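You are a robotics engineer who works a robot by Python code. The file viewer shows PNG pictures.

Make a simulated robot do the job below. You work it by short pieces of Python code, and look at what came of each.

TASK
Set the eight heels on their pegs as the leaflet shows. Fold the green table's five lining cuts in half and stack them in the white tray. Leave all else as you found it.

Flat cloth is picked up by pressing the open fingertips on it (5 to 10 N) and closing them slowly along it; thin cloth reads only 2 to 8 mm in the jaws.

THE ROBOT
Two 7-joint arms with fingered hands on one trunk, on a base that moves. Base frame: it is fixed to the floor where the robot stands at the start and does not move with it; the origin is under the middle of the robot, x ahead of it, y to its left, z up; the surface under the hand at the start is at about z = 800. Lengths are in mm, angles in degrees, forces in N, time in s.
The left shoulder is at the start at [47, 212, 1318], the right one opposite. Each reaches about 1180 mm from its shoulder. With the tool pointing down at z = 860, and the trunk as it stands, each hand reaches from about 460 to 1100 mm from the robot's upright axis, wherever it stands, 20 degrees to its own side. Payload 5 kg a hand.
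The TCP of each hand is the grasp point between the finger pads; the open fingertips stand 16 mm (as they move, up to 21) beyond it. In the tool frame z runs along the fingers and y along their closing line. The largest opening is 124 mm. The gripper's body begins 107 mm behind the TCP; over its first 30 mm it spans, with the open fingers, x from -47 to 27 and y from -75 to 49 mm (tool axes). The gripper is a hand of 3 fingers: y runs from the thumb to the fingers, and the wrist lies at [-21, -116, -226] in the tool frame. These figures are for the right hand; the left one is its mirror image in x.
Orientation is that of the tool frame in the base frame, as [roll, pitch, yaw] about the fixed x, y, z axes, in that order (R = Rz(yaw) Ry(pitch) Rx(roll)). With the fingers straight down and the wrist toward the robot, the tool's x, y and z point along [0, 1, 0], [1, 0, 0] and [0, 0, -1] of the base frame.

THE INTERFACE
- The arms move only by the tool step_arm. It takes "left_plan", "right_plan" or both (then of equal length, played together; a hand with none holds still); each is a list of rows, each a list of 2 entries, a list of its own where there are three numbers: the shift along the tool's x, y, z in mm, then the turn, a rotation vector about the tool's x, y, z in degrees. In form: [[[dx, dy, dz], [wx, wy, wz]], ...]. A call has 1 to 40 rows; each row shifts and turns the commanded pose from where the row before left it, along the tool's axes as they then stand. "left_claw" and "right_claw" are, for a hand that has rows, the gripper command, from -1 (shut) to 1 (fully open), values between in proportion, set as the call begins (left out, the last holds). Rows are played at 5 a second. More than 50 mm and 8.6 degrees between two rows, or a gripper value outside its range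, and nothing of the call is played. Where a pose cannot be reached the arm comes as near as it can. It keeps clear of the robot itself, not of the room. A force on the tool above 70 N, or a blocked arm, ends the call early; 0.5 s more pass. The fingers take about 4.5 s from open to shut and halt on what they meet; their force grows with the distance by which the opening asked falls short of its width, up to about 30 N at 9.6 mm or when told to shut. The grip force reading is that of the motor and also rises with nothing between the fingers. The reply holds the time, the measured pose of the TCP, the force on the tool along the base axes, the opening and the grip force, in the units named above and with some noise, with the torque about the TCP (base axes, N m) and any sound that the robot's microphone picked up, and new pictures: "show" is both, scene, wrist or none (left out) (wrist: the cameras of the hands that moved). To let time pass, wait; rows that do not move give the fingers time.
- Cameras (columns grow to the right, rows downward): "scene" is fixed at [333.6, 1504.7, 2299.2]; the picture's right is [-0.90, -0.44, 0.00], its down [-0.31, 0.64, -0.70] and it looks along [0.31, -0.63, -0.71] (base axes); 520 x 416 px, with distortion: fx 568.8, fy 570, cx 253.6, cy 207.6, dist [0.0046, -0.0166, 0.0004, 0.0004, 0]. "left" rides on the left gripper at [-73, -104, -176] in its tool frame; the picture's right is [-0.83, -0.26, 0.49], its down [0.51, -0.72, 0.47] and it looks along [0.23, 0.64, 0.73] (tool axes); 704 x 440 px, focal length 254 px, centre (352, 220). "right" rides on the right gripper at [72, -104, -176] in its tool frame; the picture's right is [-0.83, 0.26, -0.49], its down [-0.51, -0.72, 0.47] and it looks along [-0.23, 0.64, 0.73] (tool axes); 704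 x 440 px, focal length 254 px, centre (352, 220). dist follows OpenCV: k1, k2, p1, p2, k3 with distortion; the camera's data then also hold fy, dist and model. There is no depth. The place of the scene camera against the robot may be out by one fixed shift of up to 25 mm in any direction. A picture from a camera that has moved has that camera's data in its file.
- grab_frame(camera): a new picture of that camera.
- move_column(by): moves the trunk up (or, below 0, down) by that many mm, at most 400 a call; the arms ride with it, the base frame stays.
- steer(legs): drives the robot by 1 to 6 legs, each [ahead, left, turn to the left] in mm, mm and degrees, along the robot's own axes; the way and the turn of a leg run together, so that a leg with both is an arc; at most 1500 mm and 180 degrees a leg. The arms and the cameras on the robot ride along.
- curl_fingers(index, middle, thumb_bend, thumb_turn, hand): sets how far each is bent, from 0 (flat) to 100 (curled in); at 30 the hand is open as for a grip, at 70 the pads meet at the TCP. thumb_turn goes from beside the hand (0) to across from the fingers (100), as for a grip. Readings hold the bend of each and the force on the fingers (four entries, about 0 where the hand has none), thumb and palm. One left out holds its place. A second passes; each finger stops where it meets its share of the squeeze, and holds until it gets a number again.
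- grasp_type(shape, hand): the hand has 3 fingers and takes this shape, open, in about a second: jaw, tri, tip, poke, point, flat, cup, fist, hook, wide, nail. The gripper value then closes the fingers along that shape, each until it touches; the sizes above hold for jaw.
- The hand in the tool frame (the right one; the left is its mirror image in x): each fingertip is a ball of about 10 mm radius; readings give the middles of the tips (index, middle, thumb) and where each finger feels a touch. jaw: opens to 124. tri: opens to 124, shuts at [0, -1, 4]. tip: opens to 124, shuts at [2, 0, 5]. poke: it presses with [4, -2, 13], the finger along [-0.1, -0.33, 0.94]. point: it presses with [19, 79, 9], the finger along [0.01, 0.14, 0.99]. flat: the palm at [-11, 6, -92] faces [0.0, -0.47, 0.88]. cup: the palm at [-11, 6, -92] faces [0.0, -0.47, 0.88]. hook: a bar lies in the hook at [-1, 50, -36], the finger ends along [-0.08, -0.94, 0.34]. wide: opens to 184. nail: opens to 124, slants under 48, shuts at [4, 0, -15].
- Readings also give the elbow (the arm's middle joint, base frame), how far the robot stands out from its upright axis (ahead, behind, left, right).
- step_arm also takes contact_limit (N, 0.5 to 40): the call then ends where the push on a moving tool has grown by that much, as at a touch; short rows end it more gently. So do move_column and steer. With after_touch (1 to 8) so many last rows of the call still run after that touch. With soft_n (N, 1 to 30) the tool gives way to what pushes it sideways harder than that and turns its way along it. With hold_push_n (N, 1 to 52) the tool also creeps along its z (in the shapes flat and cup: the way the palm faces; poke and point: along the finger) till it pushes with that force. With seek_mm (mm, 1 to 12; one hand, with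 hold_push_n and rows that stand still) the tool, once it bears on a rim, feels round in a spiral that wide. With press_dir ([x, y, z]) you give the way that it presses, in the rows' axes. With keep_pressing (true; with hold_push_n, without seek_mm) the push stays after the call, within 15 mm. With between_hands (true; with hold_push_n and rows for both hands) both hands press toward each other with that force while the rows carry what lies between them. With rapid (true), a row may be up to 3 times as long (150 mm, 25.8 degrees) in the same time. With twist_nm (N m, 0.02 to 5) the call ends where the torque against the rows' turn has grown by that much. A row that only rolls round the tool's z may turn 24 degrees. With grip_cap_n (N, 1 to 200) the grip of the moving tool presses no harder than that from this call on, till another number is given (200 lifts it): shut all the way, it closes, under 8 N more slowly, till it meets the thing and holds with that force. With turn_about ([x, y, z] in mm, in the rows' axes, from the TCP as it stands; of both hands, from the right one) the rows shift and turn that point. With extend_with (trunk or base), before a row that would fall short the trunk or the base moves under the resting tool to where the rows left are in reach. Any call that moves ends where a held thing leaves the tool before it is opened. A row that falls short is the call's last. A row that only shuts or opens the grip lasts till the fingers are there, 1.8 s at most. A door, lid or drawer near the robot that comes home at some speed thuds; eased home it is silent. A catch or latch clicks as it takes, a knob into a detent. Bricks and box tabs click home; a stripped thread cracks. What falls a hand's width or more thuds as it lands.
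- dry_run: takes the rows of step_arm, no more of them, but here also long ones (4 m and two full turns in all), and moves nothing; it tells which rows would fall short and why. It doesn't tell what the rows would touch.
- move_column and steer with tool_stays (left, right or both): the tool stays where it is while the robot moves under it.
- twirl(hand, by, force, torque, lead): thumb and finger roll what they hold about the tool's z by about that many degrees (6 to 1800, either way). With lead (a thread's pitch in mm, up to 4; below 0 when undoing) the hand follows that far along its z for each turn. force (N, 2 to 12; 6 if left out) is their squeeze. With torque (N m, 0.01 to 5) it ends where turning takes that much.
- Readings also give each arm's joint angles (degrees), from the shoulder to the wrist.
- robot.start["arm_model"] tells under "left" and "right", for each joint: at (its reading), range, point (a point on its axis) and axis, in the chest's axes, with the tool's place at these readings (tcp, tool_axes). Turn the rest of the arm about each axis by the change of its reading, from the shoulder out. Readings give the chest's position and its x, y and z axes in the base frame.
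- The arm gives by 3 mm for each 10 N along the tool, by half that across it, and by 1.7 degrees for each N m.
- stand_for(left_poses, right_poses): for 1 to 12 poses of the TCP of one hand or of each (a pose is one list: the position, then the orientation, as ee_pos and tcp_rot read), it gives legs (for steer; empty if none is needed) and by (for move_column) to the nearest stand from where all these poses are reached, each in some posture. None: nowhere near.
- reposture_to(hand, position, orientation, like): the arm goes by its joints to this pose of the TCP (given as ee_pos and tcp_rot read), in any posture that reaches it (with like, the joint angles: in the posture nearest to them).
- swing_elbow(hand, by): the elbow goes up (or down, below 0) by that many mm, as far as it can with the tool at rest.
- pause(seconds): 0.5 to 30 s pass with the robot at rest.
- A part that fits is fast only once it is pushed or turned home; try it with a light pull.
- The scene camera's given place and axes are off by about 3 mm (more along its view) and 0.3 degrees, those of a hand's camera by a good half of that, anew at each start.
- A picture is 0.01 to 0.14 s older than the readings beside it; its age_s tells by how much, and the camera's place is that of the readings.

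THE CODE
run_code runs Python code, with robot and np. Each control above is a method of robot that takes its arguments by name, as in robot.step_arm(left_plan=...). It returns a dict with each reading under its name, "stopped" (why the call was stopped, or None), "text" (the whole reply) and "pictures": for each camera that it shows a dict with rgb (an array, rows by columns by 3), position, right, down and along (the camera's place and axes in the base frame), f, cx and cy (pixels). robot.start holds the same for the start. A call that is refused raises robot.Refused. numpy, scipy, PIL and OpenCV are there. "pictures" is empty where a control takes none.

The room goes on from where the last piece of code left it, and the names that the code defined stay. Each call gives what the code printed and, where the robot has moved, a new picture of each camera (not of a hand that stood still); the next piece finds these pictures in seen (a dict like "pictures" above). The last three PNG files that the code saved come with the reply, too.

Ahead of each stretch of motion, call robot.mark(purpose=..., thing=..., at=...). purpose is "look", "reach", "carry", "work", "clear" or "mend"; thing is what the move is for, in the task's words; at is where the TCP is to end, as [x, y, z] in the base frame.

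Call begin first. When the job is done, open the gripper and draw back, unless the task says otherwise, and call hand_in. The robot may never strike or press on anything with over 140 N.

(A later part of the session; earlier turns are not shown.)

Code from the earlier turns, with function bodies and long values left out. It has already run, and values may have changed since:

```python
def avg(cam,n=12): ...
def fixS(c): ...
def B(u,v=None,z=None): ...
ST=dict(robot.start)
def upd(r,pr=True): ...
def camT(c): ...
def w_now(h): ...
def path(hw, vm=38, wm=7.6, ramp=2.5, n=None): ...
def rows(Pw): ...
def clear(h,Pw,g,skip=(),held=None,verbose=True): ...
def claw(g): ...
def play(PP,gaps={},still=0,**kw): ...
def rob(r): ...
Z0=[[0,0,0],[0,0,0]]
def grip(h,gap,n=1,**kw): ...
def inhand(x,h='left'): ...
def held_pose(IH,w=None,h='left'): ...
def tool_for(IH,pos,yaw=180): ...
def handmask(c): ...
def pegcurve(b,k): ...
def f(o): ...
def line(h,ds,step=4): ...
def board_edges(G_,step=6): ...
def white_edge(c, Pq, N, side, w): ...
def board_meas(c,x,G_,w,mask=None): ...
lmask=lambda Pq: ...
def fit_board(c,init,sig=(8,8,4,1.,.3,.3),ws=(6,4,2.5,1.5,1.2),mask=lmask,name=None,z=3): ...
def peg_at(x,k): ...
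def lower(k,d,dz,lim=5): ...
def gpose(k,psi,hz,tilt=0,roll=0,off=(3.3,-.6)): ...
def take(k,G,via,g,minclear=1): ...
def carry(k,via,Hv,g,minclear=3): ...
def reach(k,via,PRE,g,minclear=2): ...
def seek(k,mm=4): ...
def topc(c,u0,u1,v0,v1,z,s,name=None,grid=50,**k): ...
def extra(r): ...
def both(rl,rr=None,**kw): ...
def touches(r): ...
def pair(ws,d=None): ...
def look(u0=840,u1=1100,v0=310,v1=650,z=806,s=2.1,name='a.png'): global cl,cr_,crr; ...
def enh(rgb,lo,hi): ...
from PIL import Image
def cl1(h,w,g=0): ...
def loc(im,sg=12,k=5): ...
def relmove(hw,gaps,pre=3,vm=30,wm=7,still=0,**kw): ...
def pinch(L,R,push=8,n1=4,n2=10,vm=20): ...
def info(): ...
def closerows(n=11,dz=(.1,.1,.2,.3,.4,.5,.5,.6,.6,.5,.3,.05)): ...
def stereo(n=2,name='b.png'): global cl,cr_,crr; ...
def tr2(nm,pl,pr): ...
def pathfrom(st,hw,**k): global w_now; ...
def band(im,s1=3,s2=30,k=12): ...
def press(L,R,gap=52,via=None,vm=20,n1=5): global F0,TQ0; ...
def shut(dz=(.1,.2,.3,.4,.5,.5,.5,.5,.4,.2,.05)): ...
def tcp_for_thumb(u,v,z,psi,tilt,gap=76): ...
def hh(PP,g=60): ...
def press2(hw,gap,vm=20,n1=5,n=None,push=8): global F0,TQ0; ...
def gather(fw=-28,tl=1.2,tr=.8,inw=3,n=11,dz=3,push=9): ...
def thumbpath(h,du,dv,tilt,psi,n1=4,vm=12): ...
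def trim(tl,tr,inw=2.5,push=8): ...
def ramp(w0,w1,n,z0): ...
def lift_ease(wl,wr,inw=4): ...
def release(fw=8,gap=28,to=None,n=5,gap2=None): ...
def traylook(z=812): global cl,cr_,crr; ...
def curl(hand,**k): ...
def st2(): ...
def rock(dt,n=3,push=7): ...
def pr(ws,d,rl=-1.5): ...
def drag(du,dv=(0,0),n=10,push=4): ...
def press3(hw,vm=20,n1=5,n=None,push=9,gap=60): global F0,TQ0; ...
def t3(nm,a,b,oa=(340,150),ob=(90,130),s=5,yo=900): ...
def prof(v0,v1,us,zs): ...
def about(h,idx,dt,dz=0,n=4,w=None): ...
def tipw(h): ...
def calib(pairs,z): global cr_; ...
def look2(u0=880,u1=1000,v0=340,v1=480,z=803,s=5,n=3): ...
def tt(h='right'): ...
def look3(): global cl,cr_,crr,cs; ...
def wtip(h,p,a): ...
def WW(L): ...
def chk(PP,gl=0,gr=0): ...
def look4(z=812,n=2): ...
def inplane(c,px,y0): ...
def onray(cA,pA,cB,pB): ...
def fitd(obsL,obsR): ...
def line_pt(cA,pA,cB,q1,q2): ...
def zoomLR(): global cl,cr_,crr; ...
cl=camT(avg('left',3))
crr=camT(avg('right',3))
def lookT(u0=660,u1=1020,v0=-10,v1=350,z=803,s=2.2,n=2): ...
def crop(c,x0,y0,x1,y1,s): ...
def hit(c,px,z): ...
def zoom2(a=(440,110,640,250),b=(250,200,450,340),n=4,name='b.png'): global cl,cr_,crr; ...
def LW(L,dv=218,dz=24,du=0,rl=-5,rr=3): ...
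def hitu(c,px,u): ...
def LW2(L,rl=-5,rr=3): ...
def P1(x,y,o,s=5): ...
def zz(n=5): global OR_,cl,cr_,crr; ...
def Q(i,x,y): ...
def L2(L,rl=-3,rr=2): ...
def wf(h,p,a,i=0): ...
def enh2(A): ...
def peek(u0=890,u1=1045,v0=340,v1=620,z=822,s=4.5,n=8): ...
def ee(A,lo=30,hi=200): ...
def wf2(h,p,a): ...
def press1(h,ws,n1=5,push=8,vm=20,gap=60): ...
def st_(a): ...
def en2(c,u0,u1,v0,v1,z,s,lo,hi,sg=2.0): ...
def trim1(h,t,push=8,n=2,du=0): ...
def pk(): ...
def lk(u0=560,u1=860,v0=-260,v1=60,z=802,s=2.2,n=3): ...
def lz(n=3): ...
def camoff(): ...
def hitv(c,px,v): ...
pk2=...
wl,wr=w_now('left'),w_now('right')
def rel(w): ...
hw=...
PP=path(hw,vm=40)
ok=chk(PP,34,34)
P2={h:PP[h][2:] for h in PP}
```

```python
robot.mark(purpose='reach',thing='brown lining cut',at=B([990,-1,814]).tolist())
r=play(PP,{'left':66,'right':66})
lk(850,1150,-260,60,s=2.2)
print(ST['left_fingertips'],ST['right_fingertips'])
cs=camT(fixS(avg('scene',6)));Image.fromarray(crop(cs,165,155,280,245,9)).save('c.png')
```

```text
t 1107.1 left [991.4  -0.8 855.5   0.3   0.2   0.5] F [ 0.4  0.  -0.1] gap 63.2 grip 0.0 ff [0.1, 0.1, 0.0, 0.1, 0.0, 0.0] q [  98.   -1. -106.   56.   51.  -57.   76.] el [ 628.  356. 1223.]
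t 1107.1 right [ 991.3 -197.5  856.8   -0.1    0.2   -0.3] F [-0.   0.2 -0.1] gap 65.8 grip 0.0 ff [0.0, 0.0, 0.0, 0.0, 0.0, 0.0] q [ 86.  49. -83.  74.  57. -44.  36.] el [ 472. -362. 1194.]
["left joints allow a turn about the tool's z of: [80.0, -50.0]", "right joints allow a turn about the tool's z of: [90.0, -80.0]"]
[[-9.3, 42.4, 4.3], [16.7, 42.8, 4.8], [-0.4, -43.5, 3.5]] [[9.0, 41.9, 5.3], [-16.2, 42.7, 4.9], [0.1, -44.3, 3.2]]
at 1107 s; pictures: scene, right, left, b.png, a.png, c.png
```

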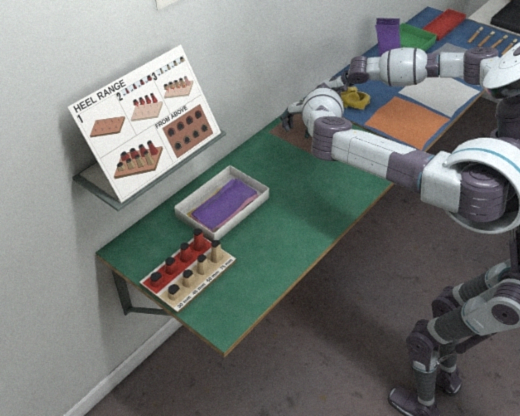

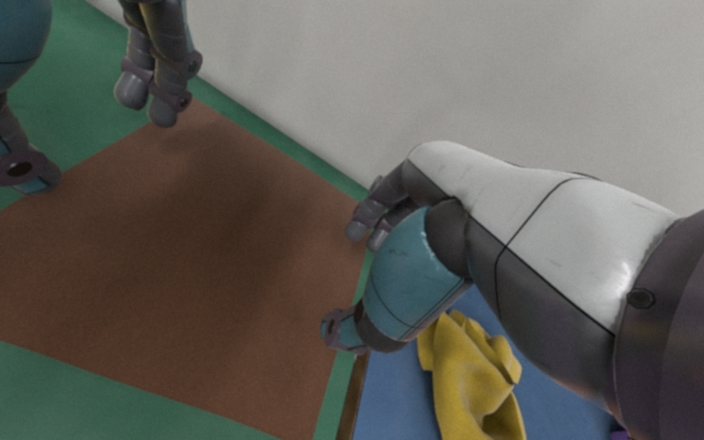

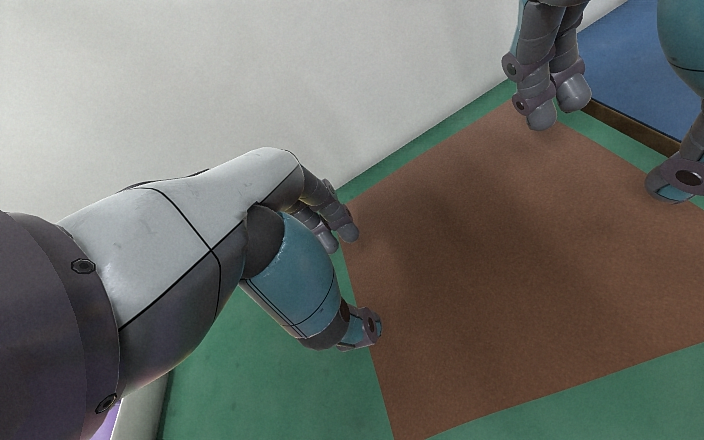

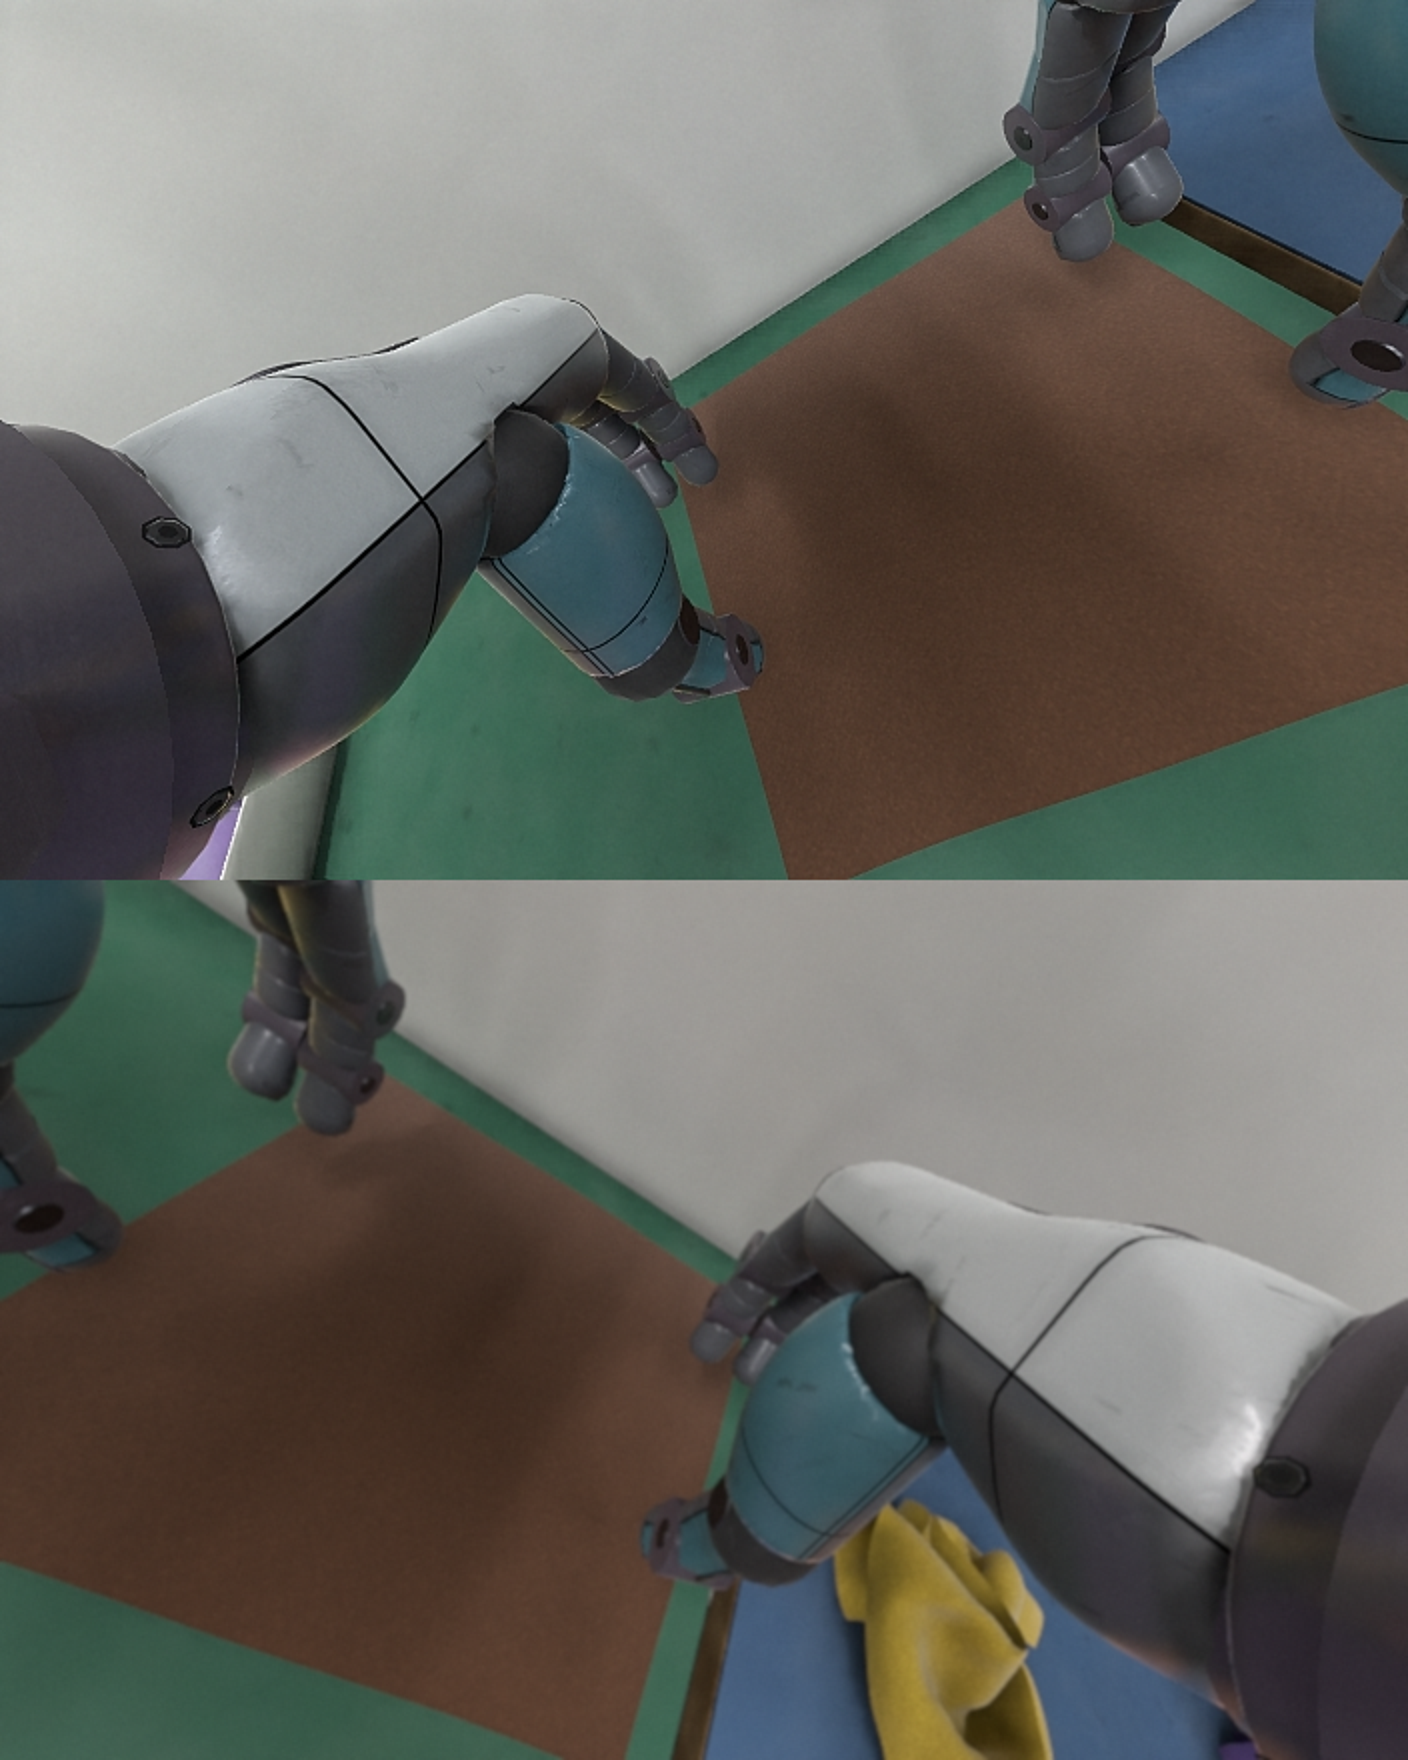

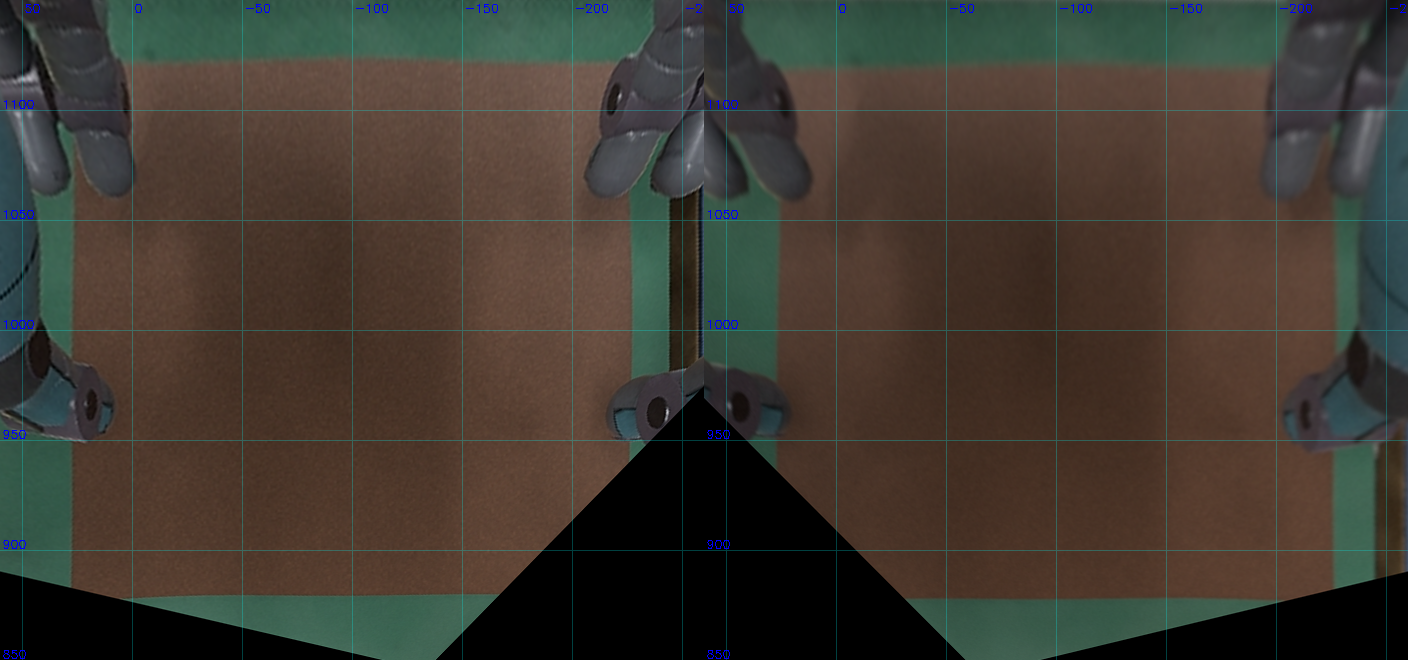

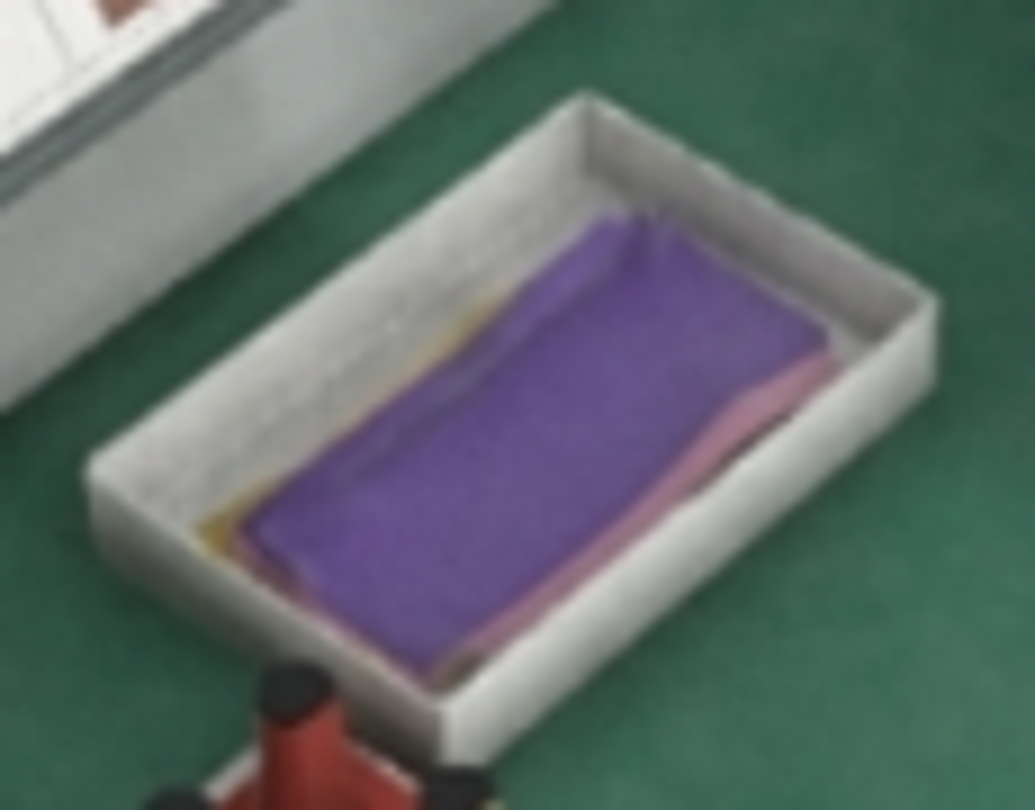

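```python
press3({'left':[[999,-1.5,836,0,0.2,0.5],[1000,-1.5,821,0,0.2,0.5]],'right':[[998.7,-198.5,836,0,0.2,-0.5],[999.7,-198.5,821,0,0.2,-0.5]]},vm=14,n1=9,push=7,gap=66)
print(tt('left'),tt('right'))
def lb(n=3):
    lk(865,1135,-250,50,s=2.3,n=n)
    Image.fromarray(np.vstack([np.hstack([crop(cl,300,210,460,340,4),crop(cl,510,70,670,200,4)]),np.hstack([crop(crr,30,70,190,200,4),crop(crr,260,200,420,330,4)])])).save('b.png')
lb()
```

```text
left 6 rows; ik err 0.0; q [  95.   -3. -106.   50.   51.  -54.   75.] hand-table 5@6;
right 6 rows; ik err 0.0; q [ 84.  47. -84.  69.  57. -41.  35.] hand-table 5@6;
t 1108.8 left [1000.8   -1.6  820.7   -0.2    0.1    0.5] F [ 0.1 -0.2  0.5] gap 63.2 grip 0.2 ff [0.1, 0.0, 0.0, 0.0, 0.1, 0.1] q [ 92.  -2. -98.  50.  45. -56.  71.] el [ 614.  343. 1177.]
t 1108.8 right [ 999.3 -198.4  820.3   -0.1    0.4   -0.7] F [-0.1  0.1  0.5] gap 65.8 grip 0.0 ff [0.0, 0.0, 0.0, 0.0, 0.0, 0.0] q [ 84.  47. -83.  69.  56. -41.  35.] el [ 480. -348. 1178.]
["left joints allow a turn about the tool's z of: [70.0, -40.0]", "right joints allow a turn about the tool's z of: [90.0, -70.0]"]
t 1110.9 left [999.9  -1.1 814.3  -0.2  -0.1   0.4] F [ 2.1 -0.1  8.2] gap 66.1 grip 0.1 ff [0.0, 0.1, 0.0, 0.0, 1.0, 0.0] q [ 91.  -3. -98.  49.  45. -56.  70.] el [ 612.  341. 1172.]
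t 1110.9 right [ 998.8 -198.7  811.9   -0.     0.1   -0.6] F [ 0.1 -0.7  6.9] gap 66.1 grip 0.0 ff [0.0, 0.1, 0.1, 0.0, 0.7, 0.1] q [ 84.  46. -83.  68.  57. -40.  34.] el [ 482. -344. 1173.]
left [999.9  -1.1 814.3  -0.2  -0.1   0.4] lever [  7.7 -29.   -2.1] tips [[-8.1, 42.6, 5.2], [16.7, 42.8, 4.8], [-0.4, -43.5, 3.5]] bend [49.0, 49.0, 48.0, 100.0]
right [ 998.8 -198.7  811.9   -0.     0.1   -0.6] lever [  6.4 -43.3  11.5] tips [[8.9, 42.9, 5.2], [-16.2, 42.7, 4.9], [0.8, -44.5, 3.1]] bend [49.0, 49.0, 49.0, 100.0]
[[1042.4, -9.3, 809.0], [1042.7, 15.5, 809.5], [956.4, -1.3, 810.9]] [[1041.7, -189.8, 806.7], [1041.5, -214.9, 807.2], [954.3, -197.9, 808.7]]
at 1111 s; pictures: scene, right, left, a.png, b.png
```

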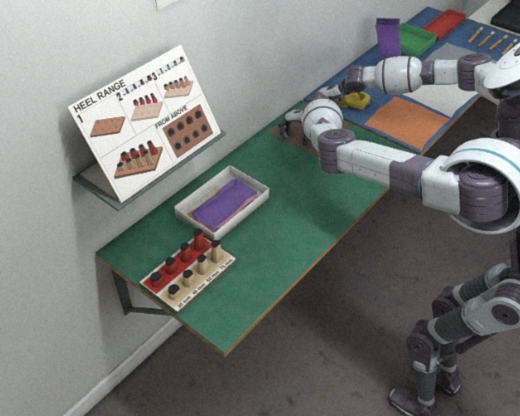

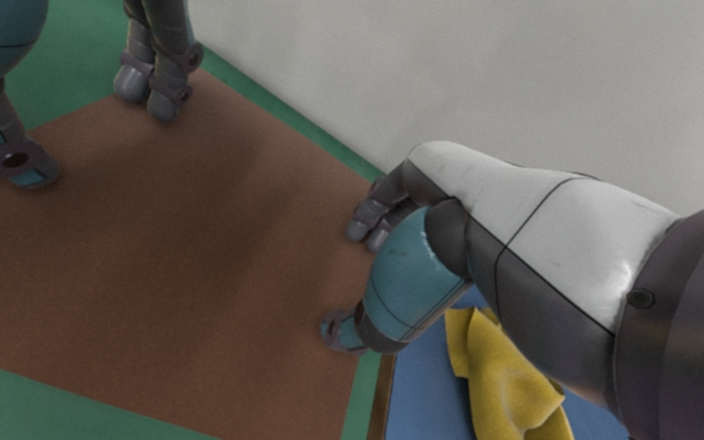

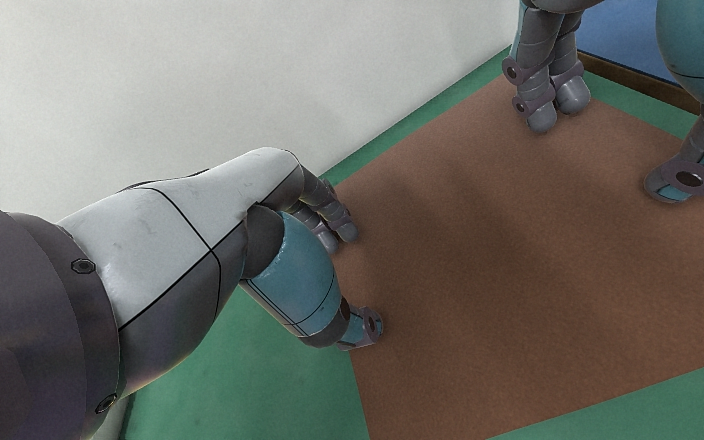

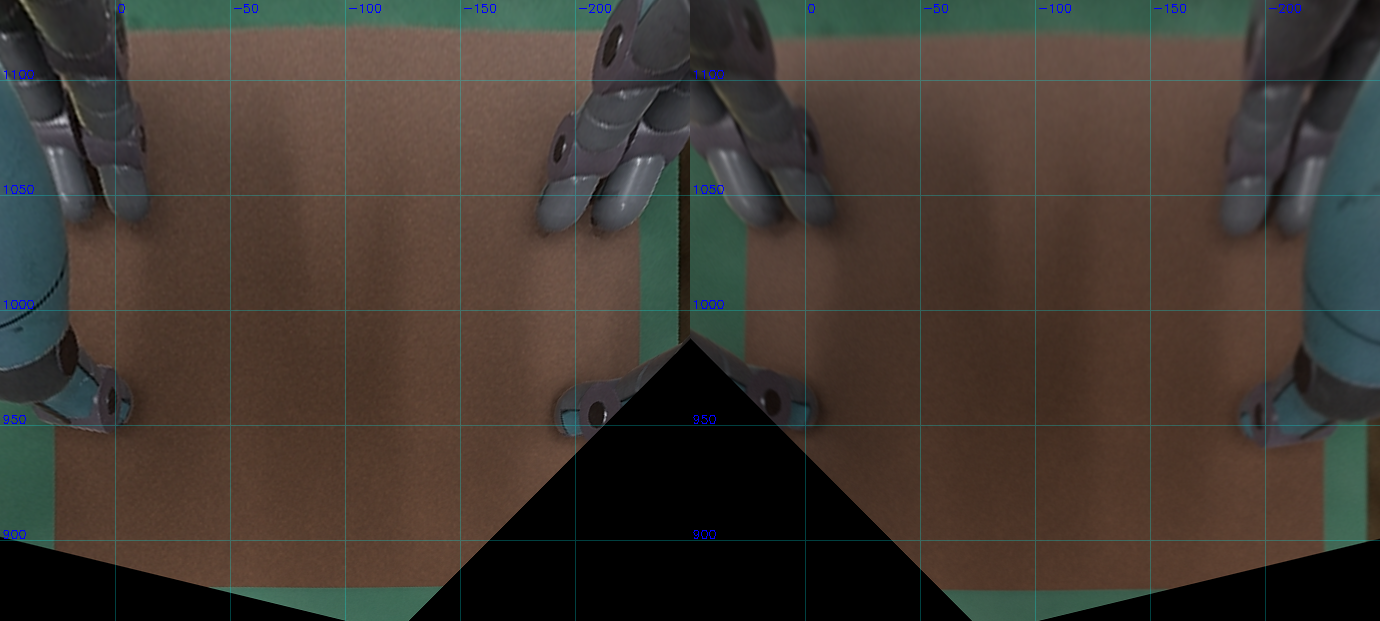

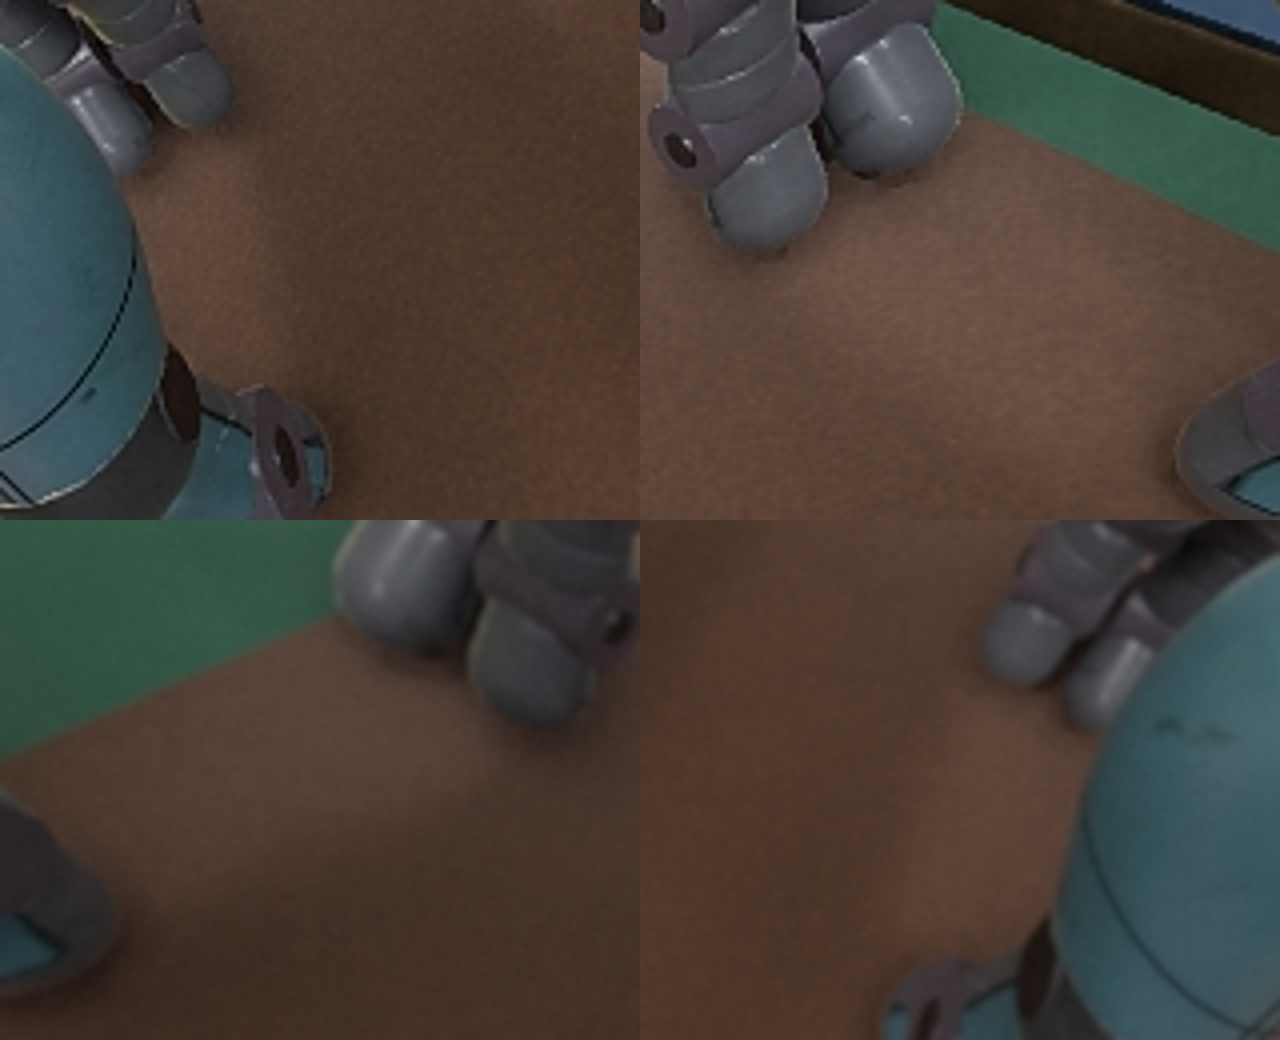

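```python
robot.mark(purpose='work',thing='brown lining cut',at=B([1000,-1,814]).tolist())
both(rows(about('left',[2],-0.55,0,2))+[Z0]*3,rows(about('right',[2],-0.85,0,2))+[Z0]*3,hold_push_n=8);st2();print(tt('left'),tt('right'))
```

```text
t 1112.3 left [1000.2   -0.7  814.    -0.3    0.2    0.8] F [ 1.6 -0.   7.4] gap 66.7 grip 0.0 ff [0.0, 0.0, 0.1, 0.0, 0.0, 0.1] q [ 91.  -3. -98.  49.  45. -56.  70.] el [ 612.  340. 1172.]
t 1112.3 right [ 999.4 -198.3  812.     0.1   -0.3   -0.8] F [-0.1 -0.5  7.4] gap 66.1 grip 0.1 ff [0.0, 0.1, 0.0, 0.0, 0.3, 0.0] q [ 84.  46. -83.  67.  57. -41.  34.] el [ 483. -341. 1173.]
left [1000.2   -0.7  814.    -0.3    0.2    0.8] lever [ 6.9 45.7  2.8] tips [[-8.1, 42.6, 5.2], [15.4, 42.3, 5.4], [-0.8, -45.1, 3.4]] bend [49.0, 49.0, 49.0, 100.0]
right [ 999.4 -198.3  812.     0.1   -0.3   -0.8] lever [6.9 3.5 3.9] tips [[7.8, 41.2, 4.9], [-16.2, 42.7, 4.9], [1.1, -44.0, 3.7]] bend [49.0, 49.0, 49.0, 99.0]
[[1042.8, -8.9, 808.8], [1042.6, 14.6, 809.0], [955.1, -1.2, 810.4]] [[1040.6, -190.5, 806.8], [1042.1, -214.5, 807.1], [955.4, -197.3, 808.5]]
at 1112 s; pictures: scene
```

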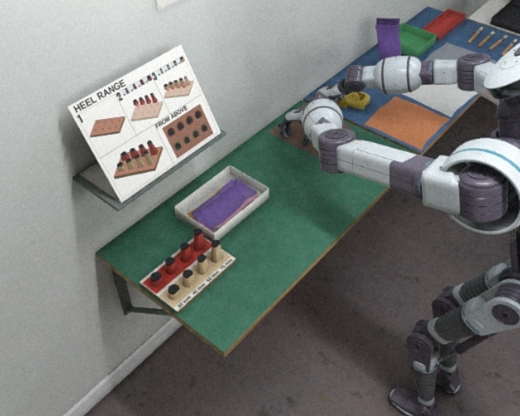

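```python
r=upd(robot.step_arm(left_plan=rows(about('left',[0,1],0.3,0,1))+[Z0]*2,right_plan=[Z0]*3,hold_push_n=8));extra(r);st2()
both([Z0]*5,hold_push_n=8,left_claw=claw(40),right_claw=claw(40));st2();print(tt('left'),tt('right'))
lb()
```

```text
left [999.4  -1.1 814.5  -0.2   0.1   0.4] lever [ 7.   7.6 -1. ] tips [[-8.2, 43.1, 5.4], [15.0, 43.6, 4.2], [-0.7, -43.6, 3.8]] bend [48.0, 49.0, 48.0, 100.0]
right [ 999.4 -198.   812.3    0.1   -0.1   -0.6] lever [ 8.9 25.  11.1] tips [[8.4, 42.2, 5.3], [-16.2, 42.7, 4.9], [0.5, -43.5, 4.5]] bend [49.0, 49.0, 48.0, 100.0]
t 1115.6 left [1000.6   -1.6  813.6   -0.3    0.1    0.4] F [ 3.2 -0.6 10.2] gap 22.6 grip 1.3 ff [1.0, 0.0, 0.0, 0.1, 2.9, 0.0] q [ 91.  -3. -98.  48.  45. -56.  70.] el [ 612.  339. 1171.]
t 1115.6 right [1000.4 -197.4  811.2    0.1   -0.3   -0.6] F [ 2.6 -0.8  9. ] gap 27.3 grip 1.2 ff [0.3, 0.0, 0.1, 0.1, 2.2, 0.0] q [ 84.  46. -83.  67.  58. -40.  33.] el [ 484. -340. 1172.]
left [1000.6   -1.6  813.6   -0.3    0.1    0.4] lever [9.7 2.  0.5] tips [[-8.1, 17.6, 4.4], [14.5, 16.9, 4.8], [-1.4, -18.1, 1.5]] bend [66.0, 66.0, 62.0, 100.0]
right [1000.4 -197.4  811.2    0.1   -0.3   -0.6] lever [ 8.5 12.8 11.8] tips [[7.5, 21.2, 3.7], [-15.9, 20.7, 3.8], [0.8, -20.8, 1.7]] bend [64.0, 63.0, 61.0, 100.0]
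[[1018.2, -9.8, 809.2], [1017.6, 12.8, 808.9], [982.5, -2.9, 812.1]] [[1021.6, -189.9, 807.3], [1021.1, -213.3, 807.5], [979.6, -196.7, 809.6]]
at 1116 s; pictures: scene, right, left, a.png, b.png
```

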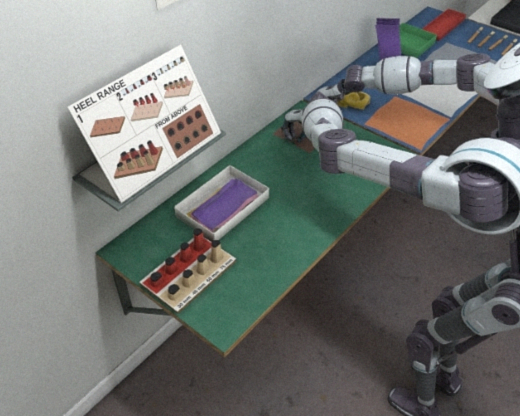

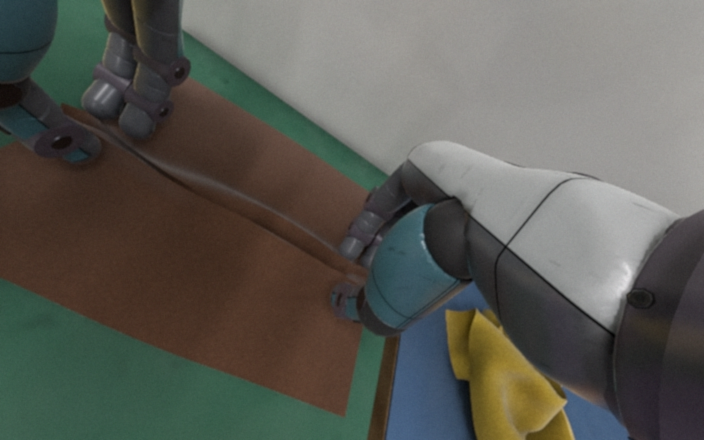

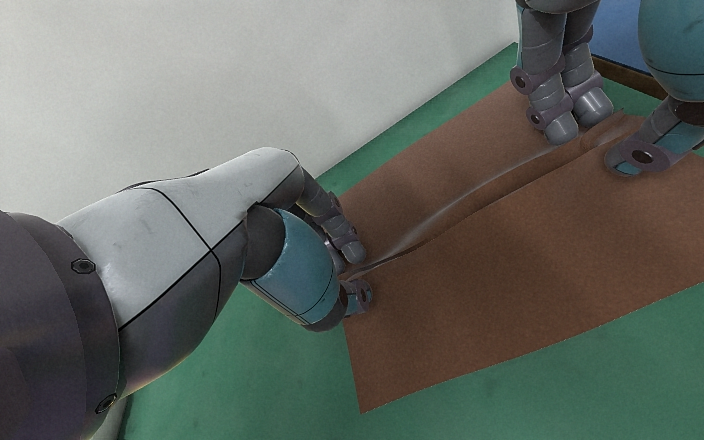

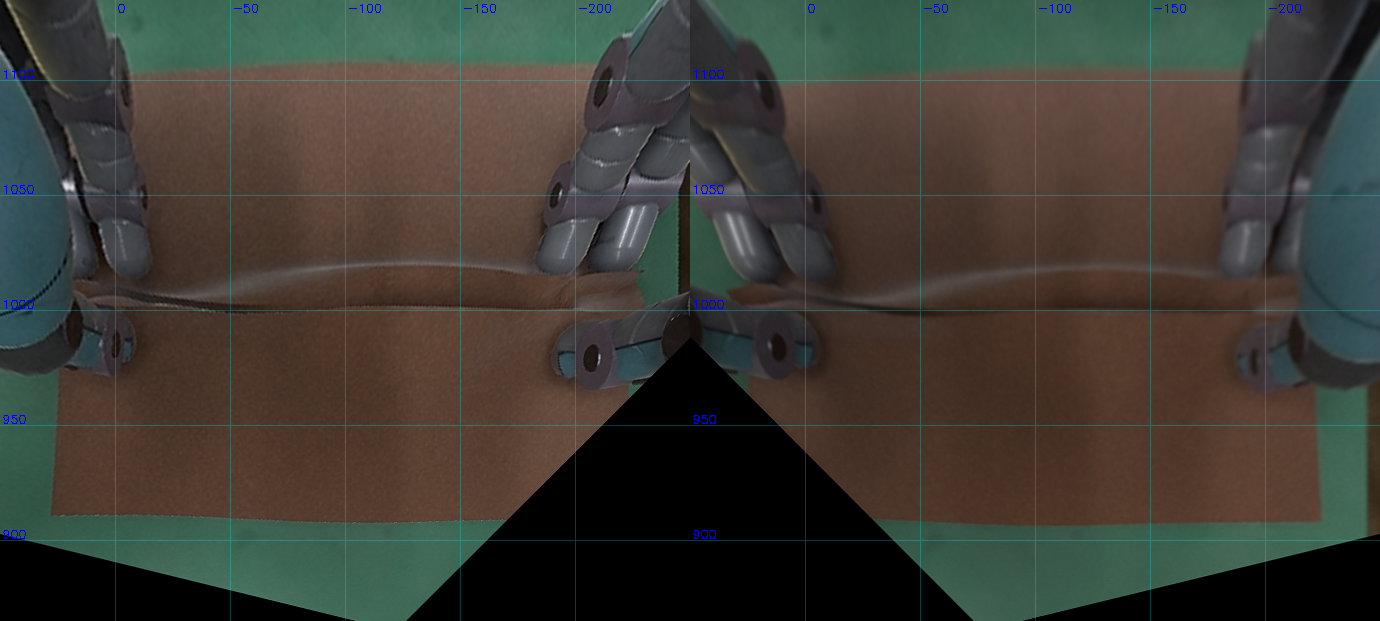

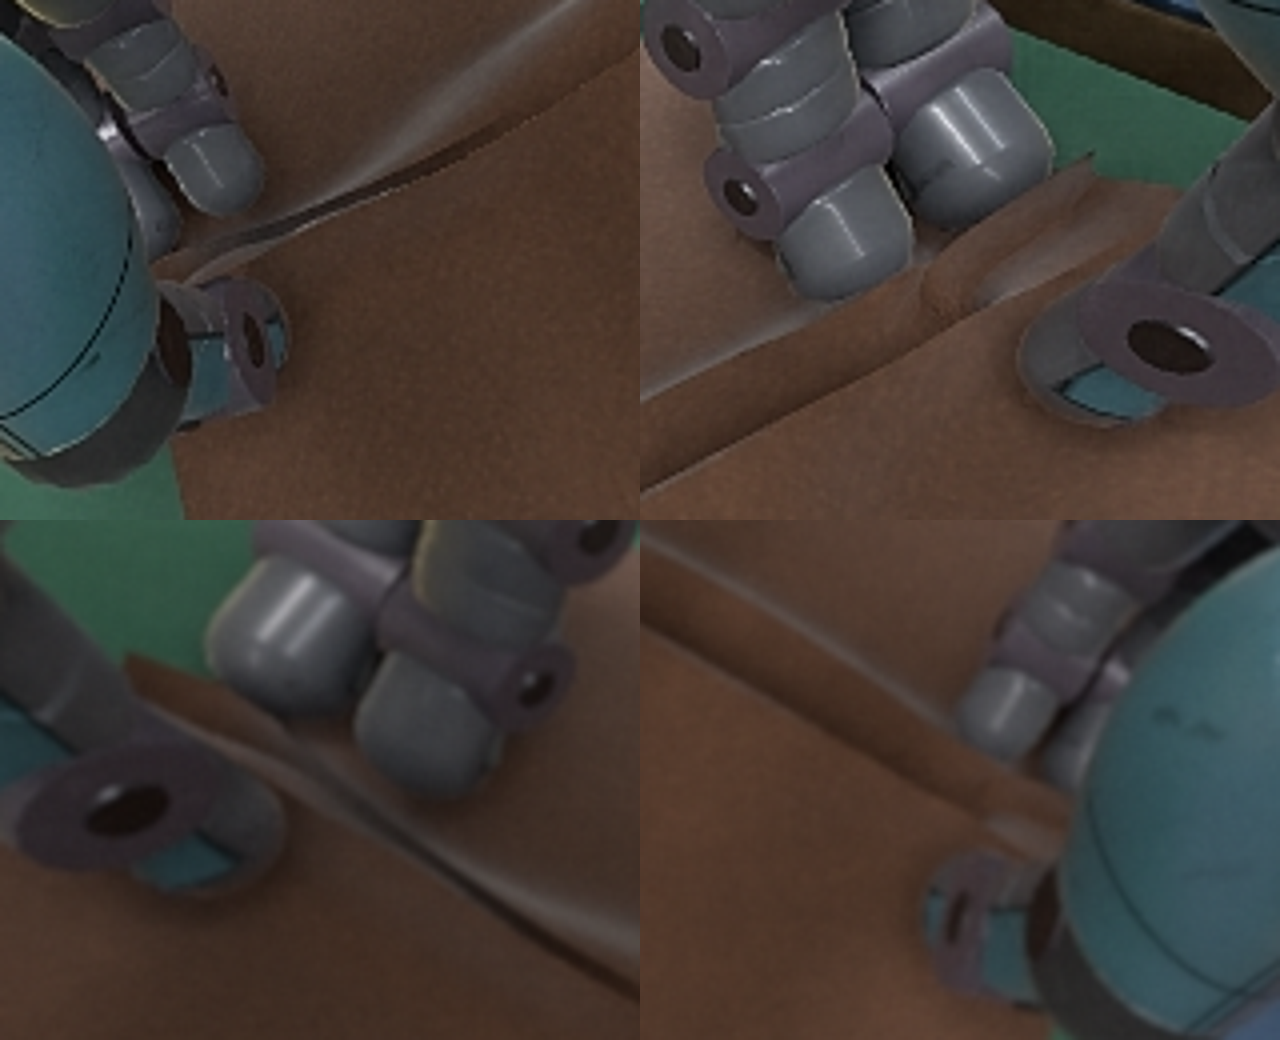

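```python
both([Z0]*5,left_claw=-1,right_claw=-1,grip_cap_n=22);st2();print(tt('left'),tt('right'))
lb()
```

```text
t 1117.4 left [999.3  -3.  813.   -0.4   0.1   0.3] F [ 0.8 -1.5  8.8] gap 7.0 grip 22.4 ff [0.2, 0.0, 0.1, 0.1, 0.1, 0.0] q [ 91.  -3. -98.  48.  45. -56.  70.] el [ 612.  340. 1171.]
t 1117.4 right [1000.2 -197.3  811.3    0.1   -0.2   -0.6] F [ 1.6 -0.2 10.1] gap 7.5 grip 22.2 ff [0.0, 0.1, 0.0, 0.0, 0.0, 0.0] q [ 84.  46. -83.  67.  57. -40.  34.] el [ 484. -341. 1172.]
left [999.3  -3.  813.   -0.4   0.1   0.3] lever [ 8.3  5.9 -8.4] tips [[-8.5, 8.7, 2.7], [15.3, 5.7, 2.6], [-1.1, -10.4, 1.4]] bend [71.0, 71.0, 67.0, 100.0]
right [1000.2 -197.3  811.3    0.1   -0.2   -0.6] lever [ 9.6  9.8 12.2] tips [[8.2, 9.8, 4.6], [-16.4, 8.2, 3.1], [0.4, -7.9, 2.3]] bend [70.0, 71.0, 68.0, 100.0]
[[1008.0, -11.5, 810.3], [1005.1, 12.3, 810.5], [988.9, -4.0, 811.6]] [[1009.9, -189.1, 806.6], [1008.4, -213.7, 808.3], [992.3, -196.9, 809.0]]
at 1118 s; pictures: scene, right, left, a.png, b.png
```

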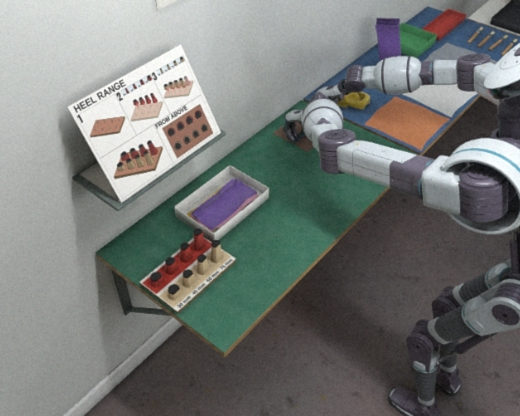

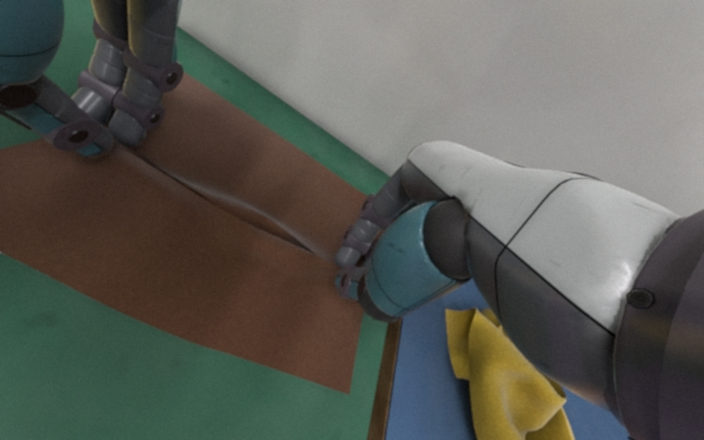

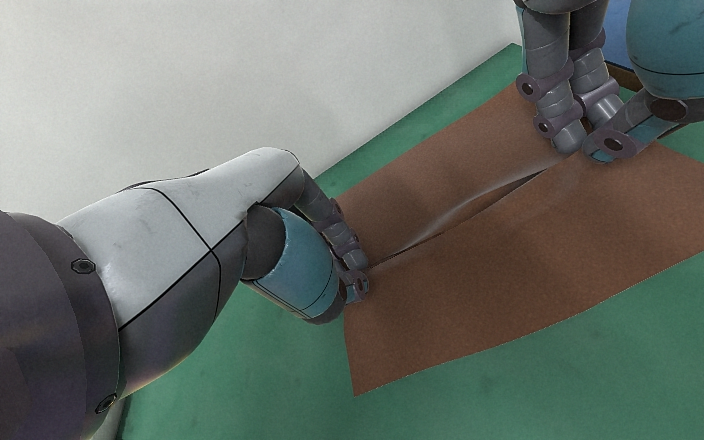

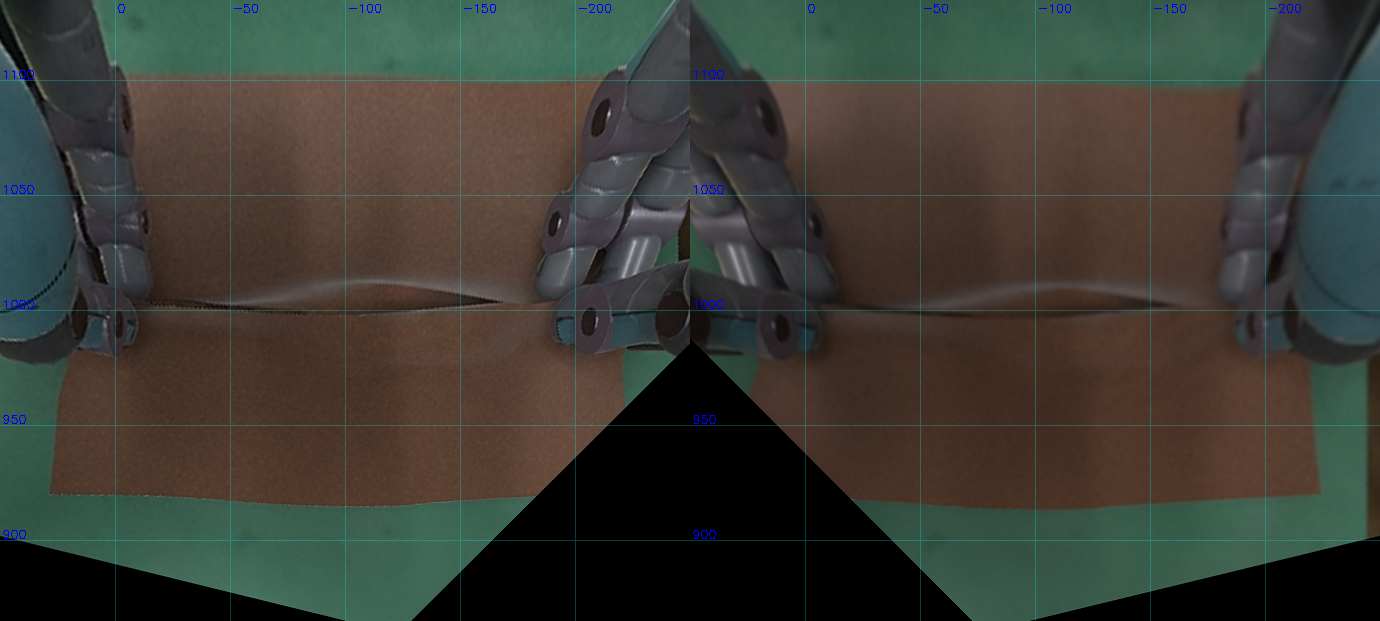

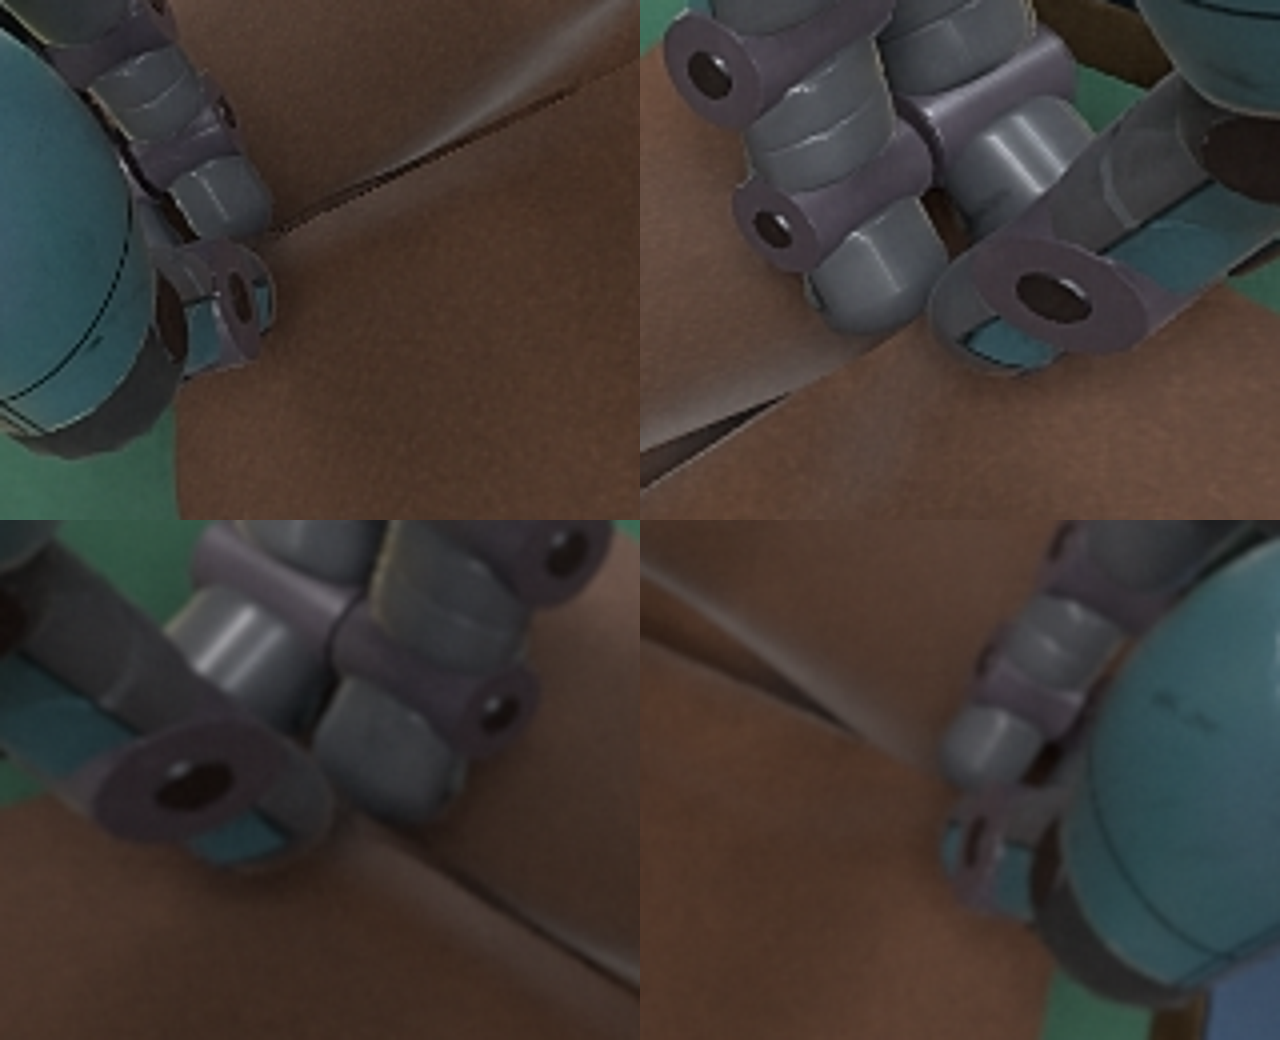

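```python
robot.mark(purpose='carry',thing='brown lining cut',at=B([1000,-5,858]).tolist())
PP=path({'left':[[999.5,-4,821,0,0.1,0.2],[1000,-5,858,0,0,-0.6]],'right':[[1000,-196,819.5,0,0,-0.3],[1000,-195,856,0,0,0.6]]},vm=9)
play(PP);print(tt('left'),tt('right'))
lk(865,1135,-250,50,s=2.3)
```

```text
t 1120.4 left [1000.7   -3.8  851.5    0.1   -0.5   -0.4] F [ 0.5 -0.2  0. ] gap 3.2 grip 21.7 ff [0.1, 0.0, 0.0, 0.0, 0.0, 0.0] q [ 91.  -1. -92.  53.  43. -60.  69.] el [ 615.  354. 1176.]
t 1120.4 right [ 999.8 -197.1  850.1   -0.4   -0.6    0.3] F [-0.3  0.2 -0.5] gap 0.6 grip 21.8 ff [0.1, 0.0, 0.1, 0.0, 0.0, 0.0] q [ 85.  48. -82.  71.  59. -44.  34.] el [ 479. -353. 1188.]
["left joints allow a turn about the tool's z of: [80.0, -40.0]", "right joints allow a turn about the tool's z of: [90.0, -70.0]"]
[[1008.6, -12.3, 847.3], [1006.3, 11.5, 848.7], [990.8, -4.4, 849.4]] [[1007.9, -188.4, 844.9], [1004.8, -213.3, 846.5], [993.4, -196.4, 848.6]]
at 1120 s; pictures: scene, right, left, b.png, a.png
```

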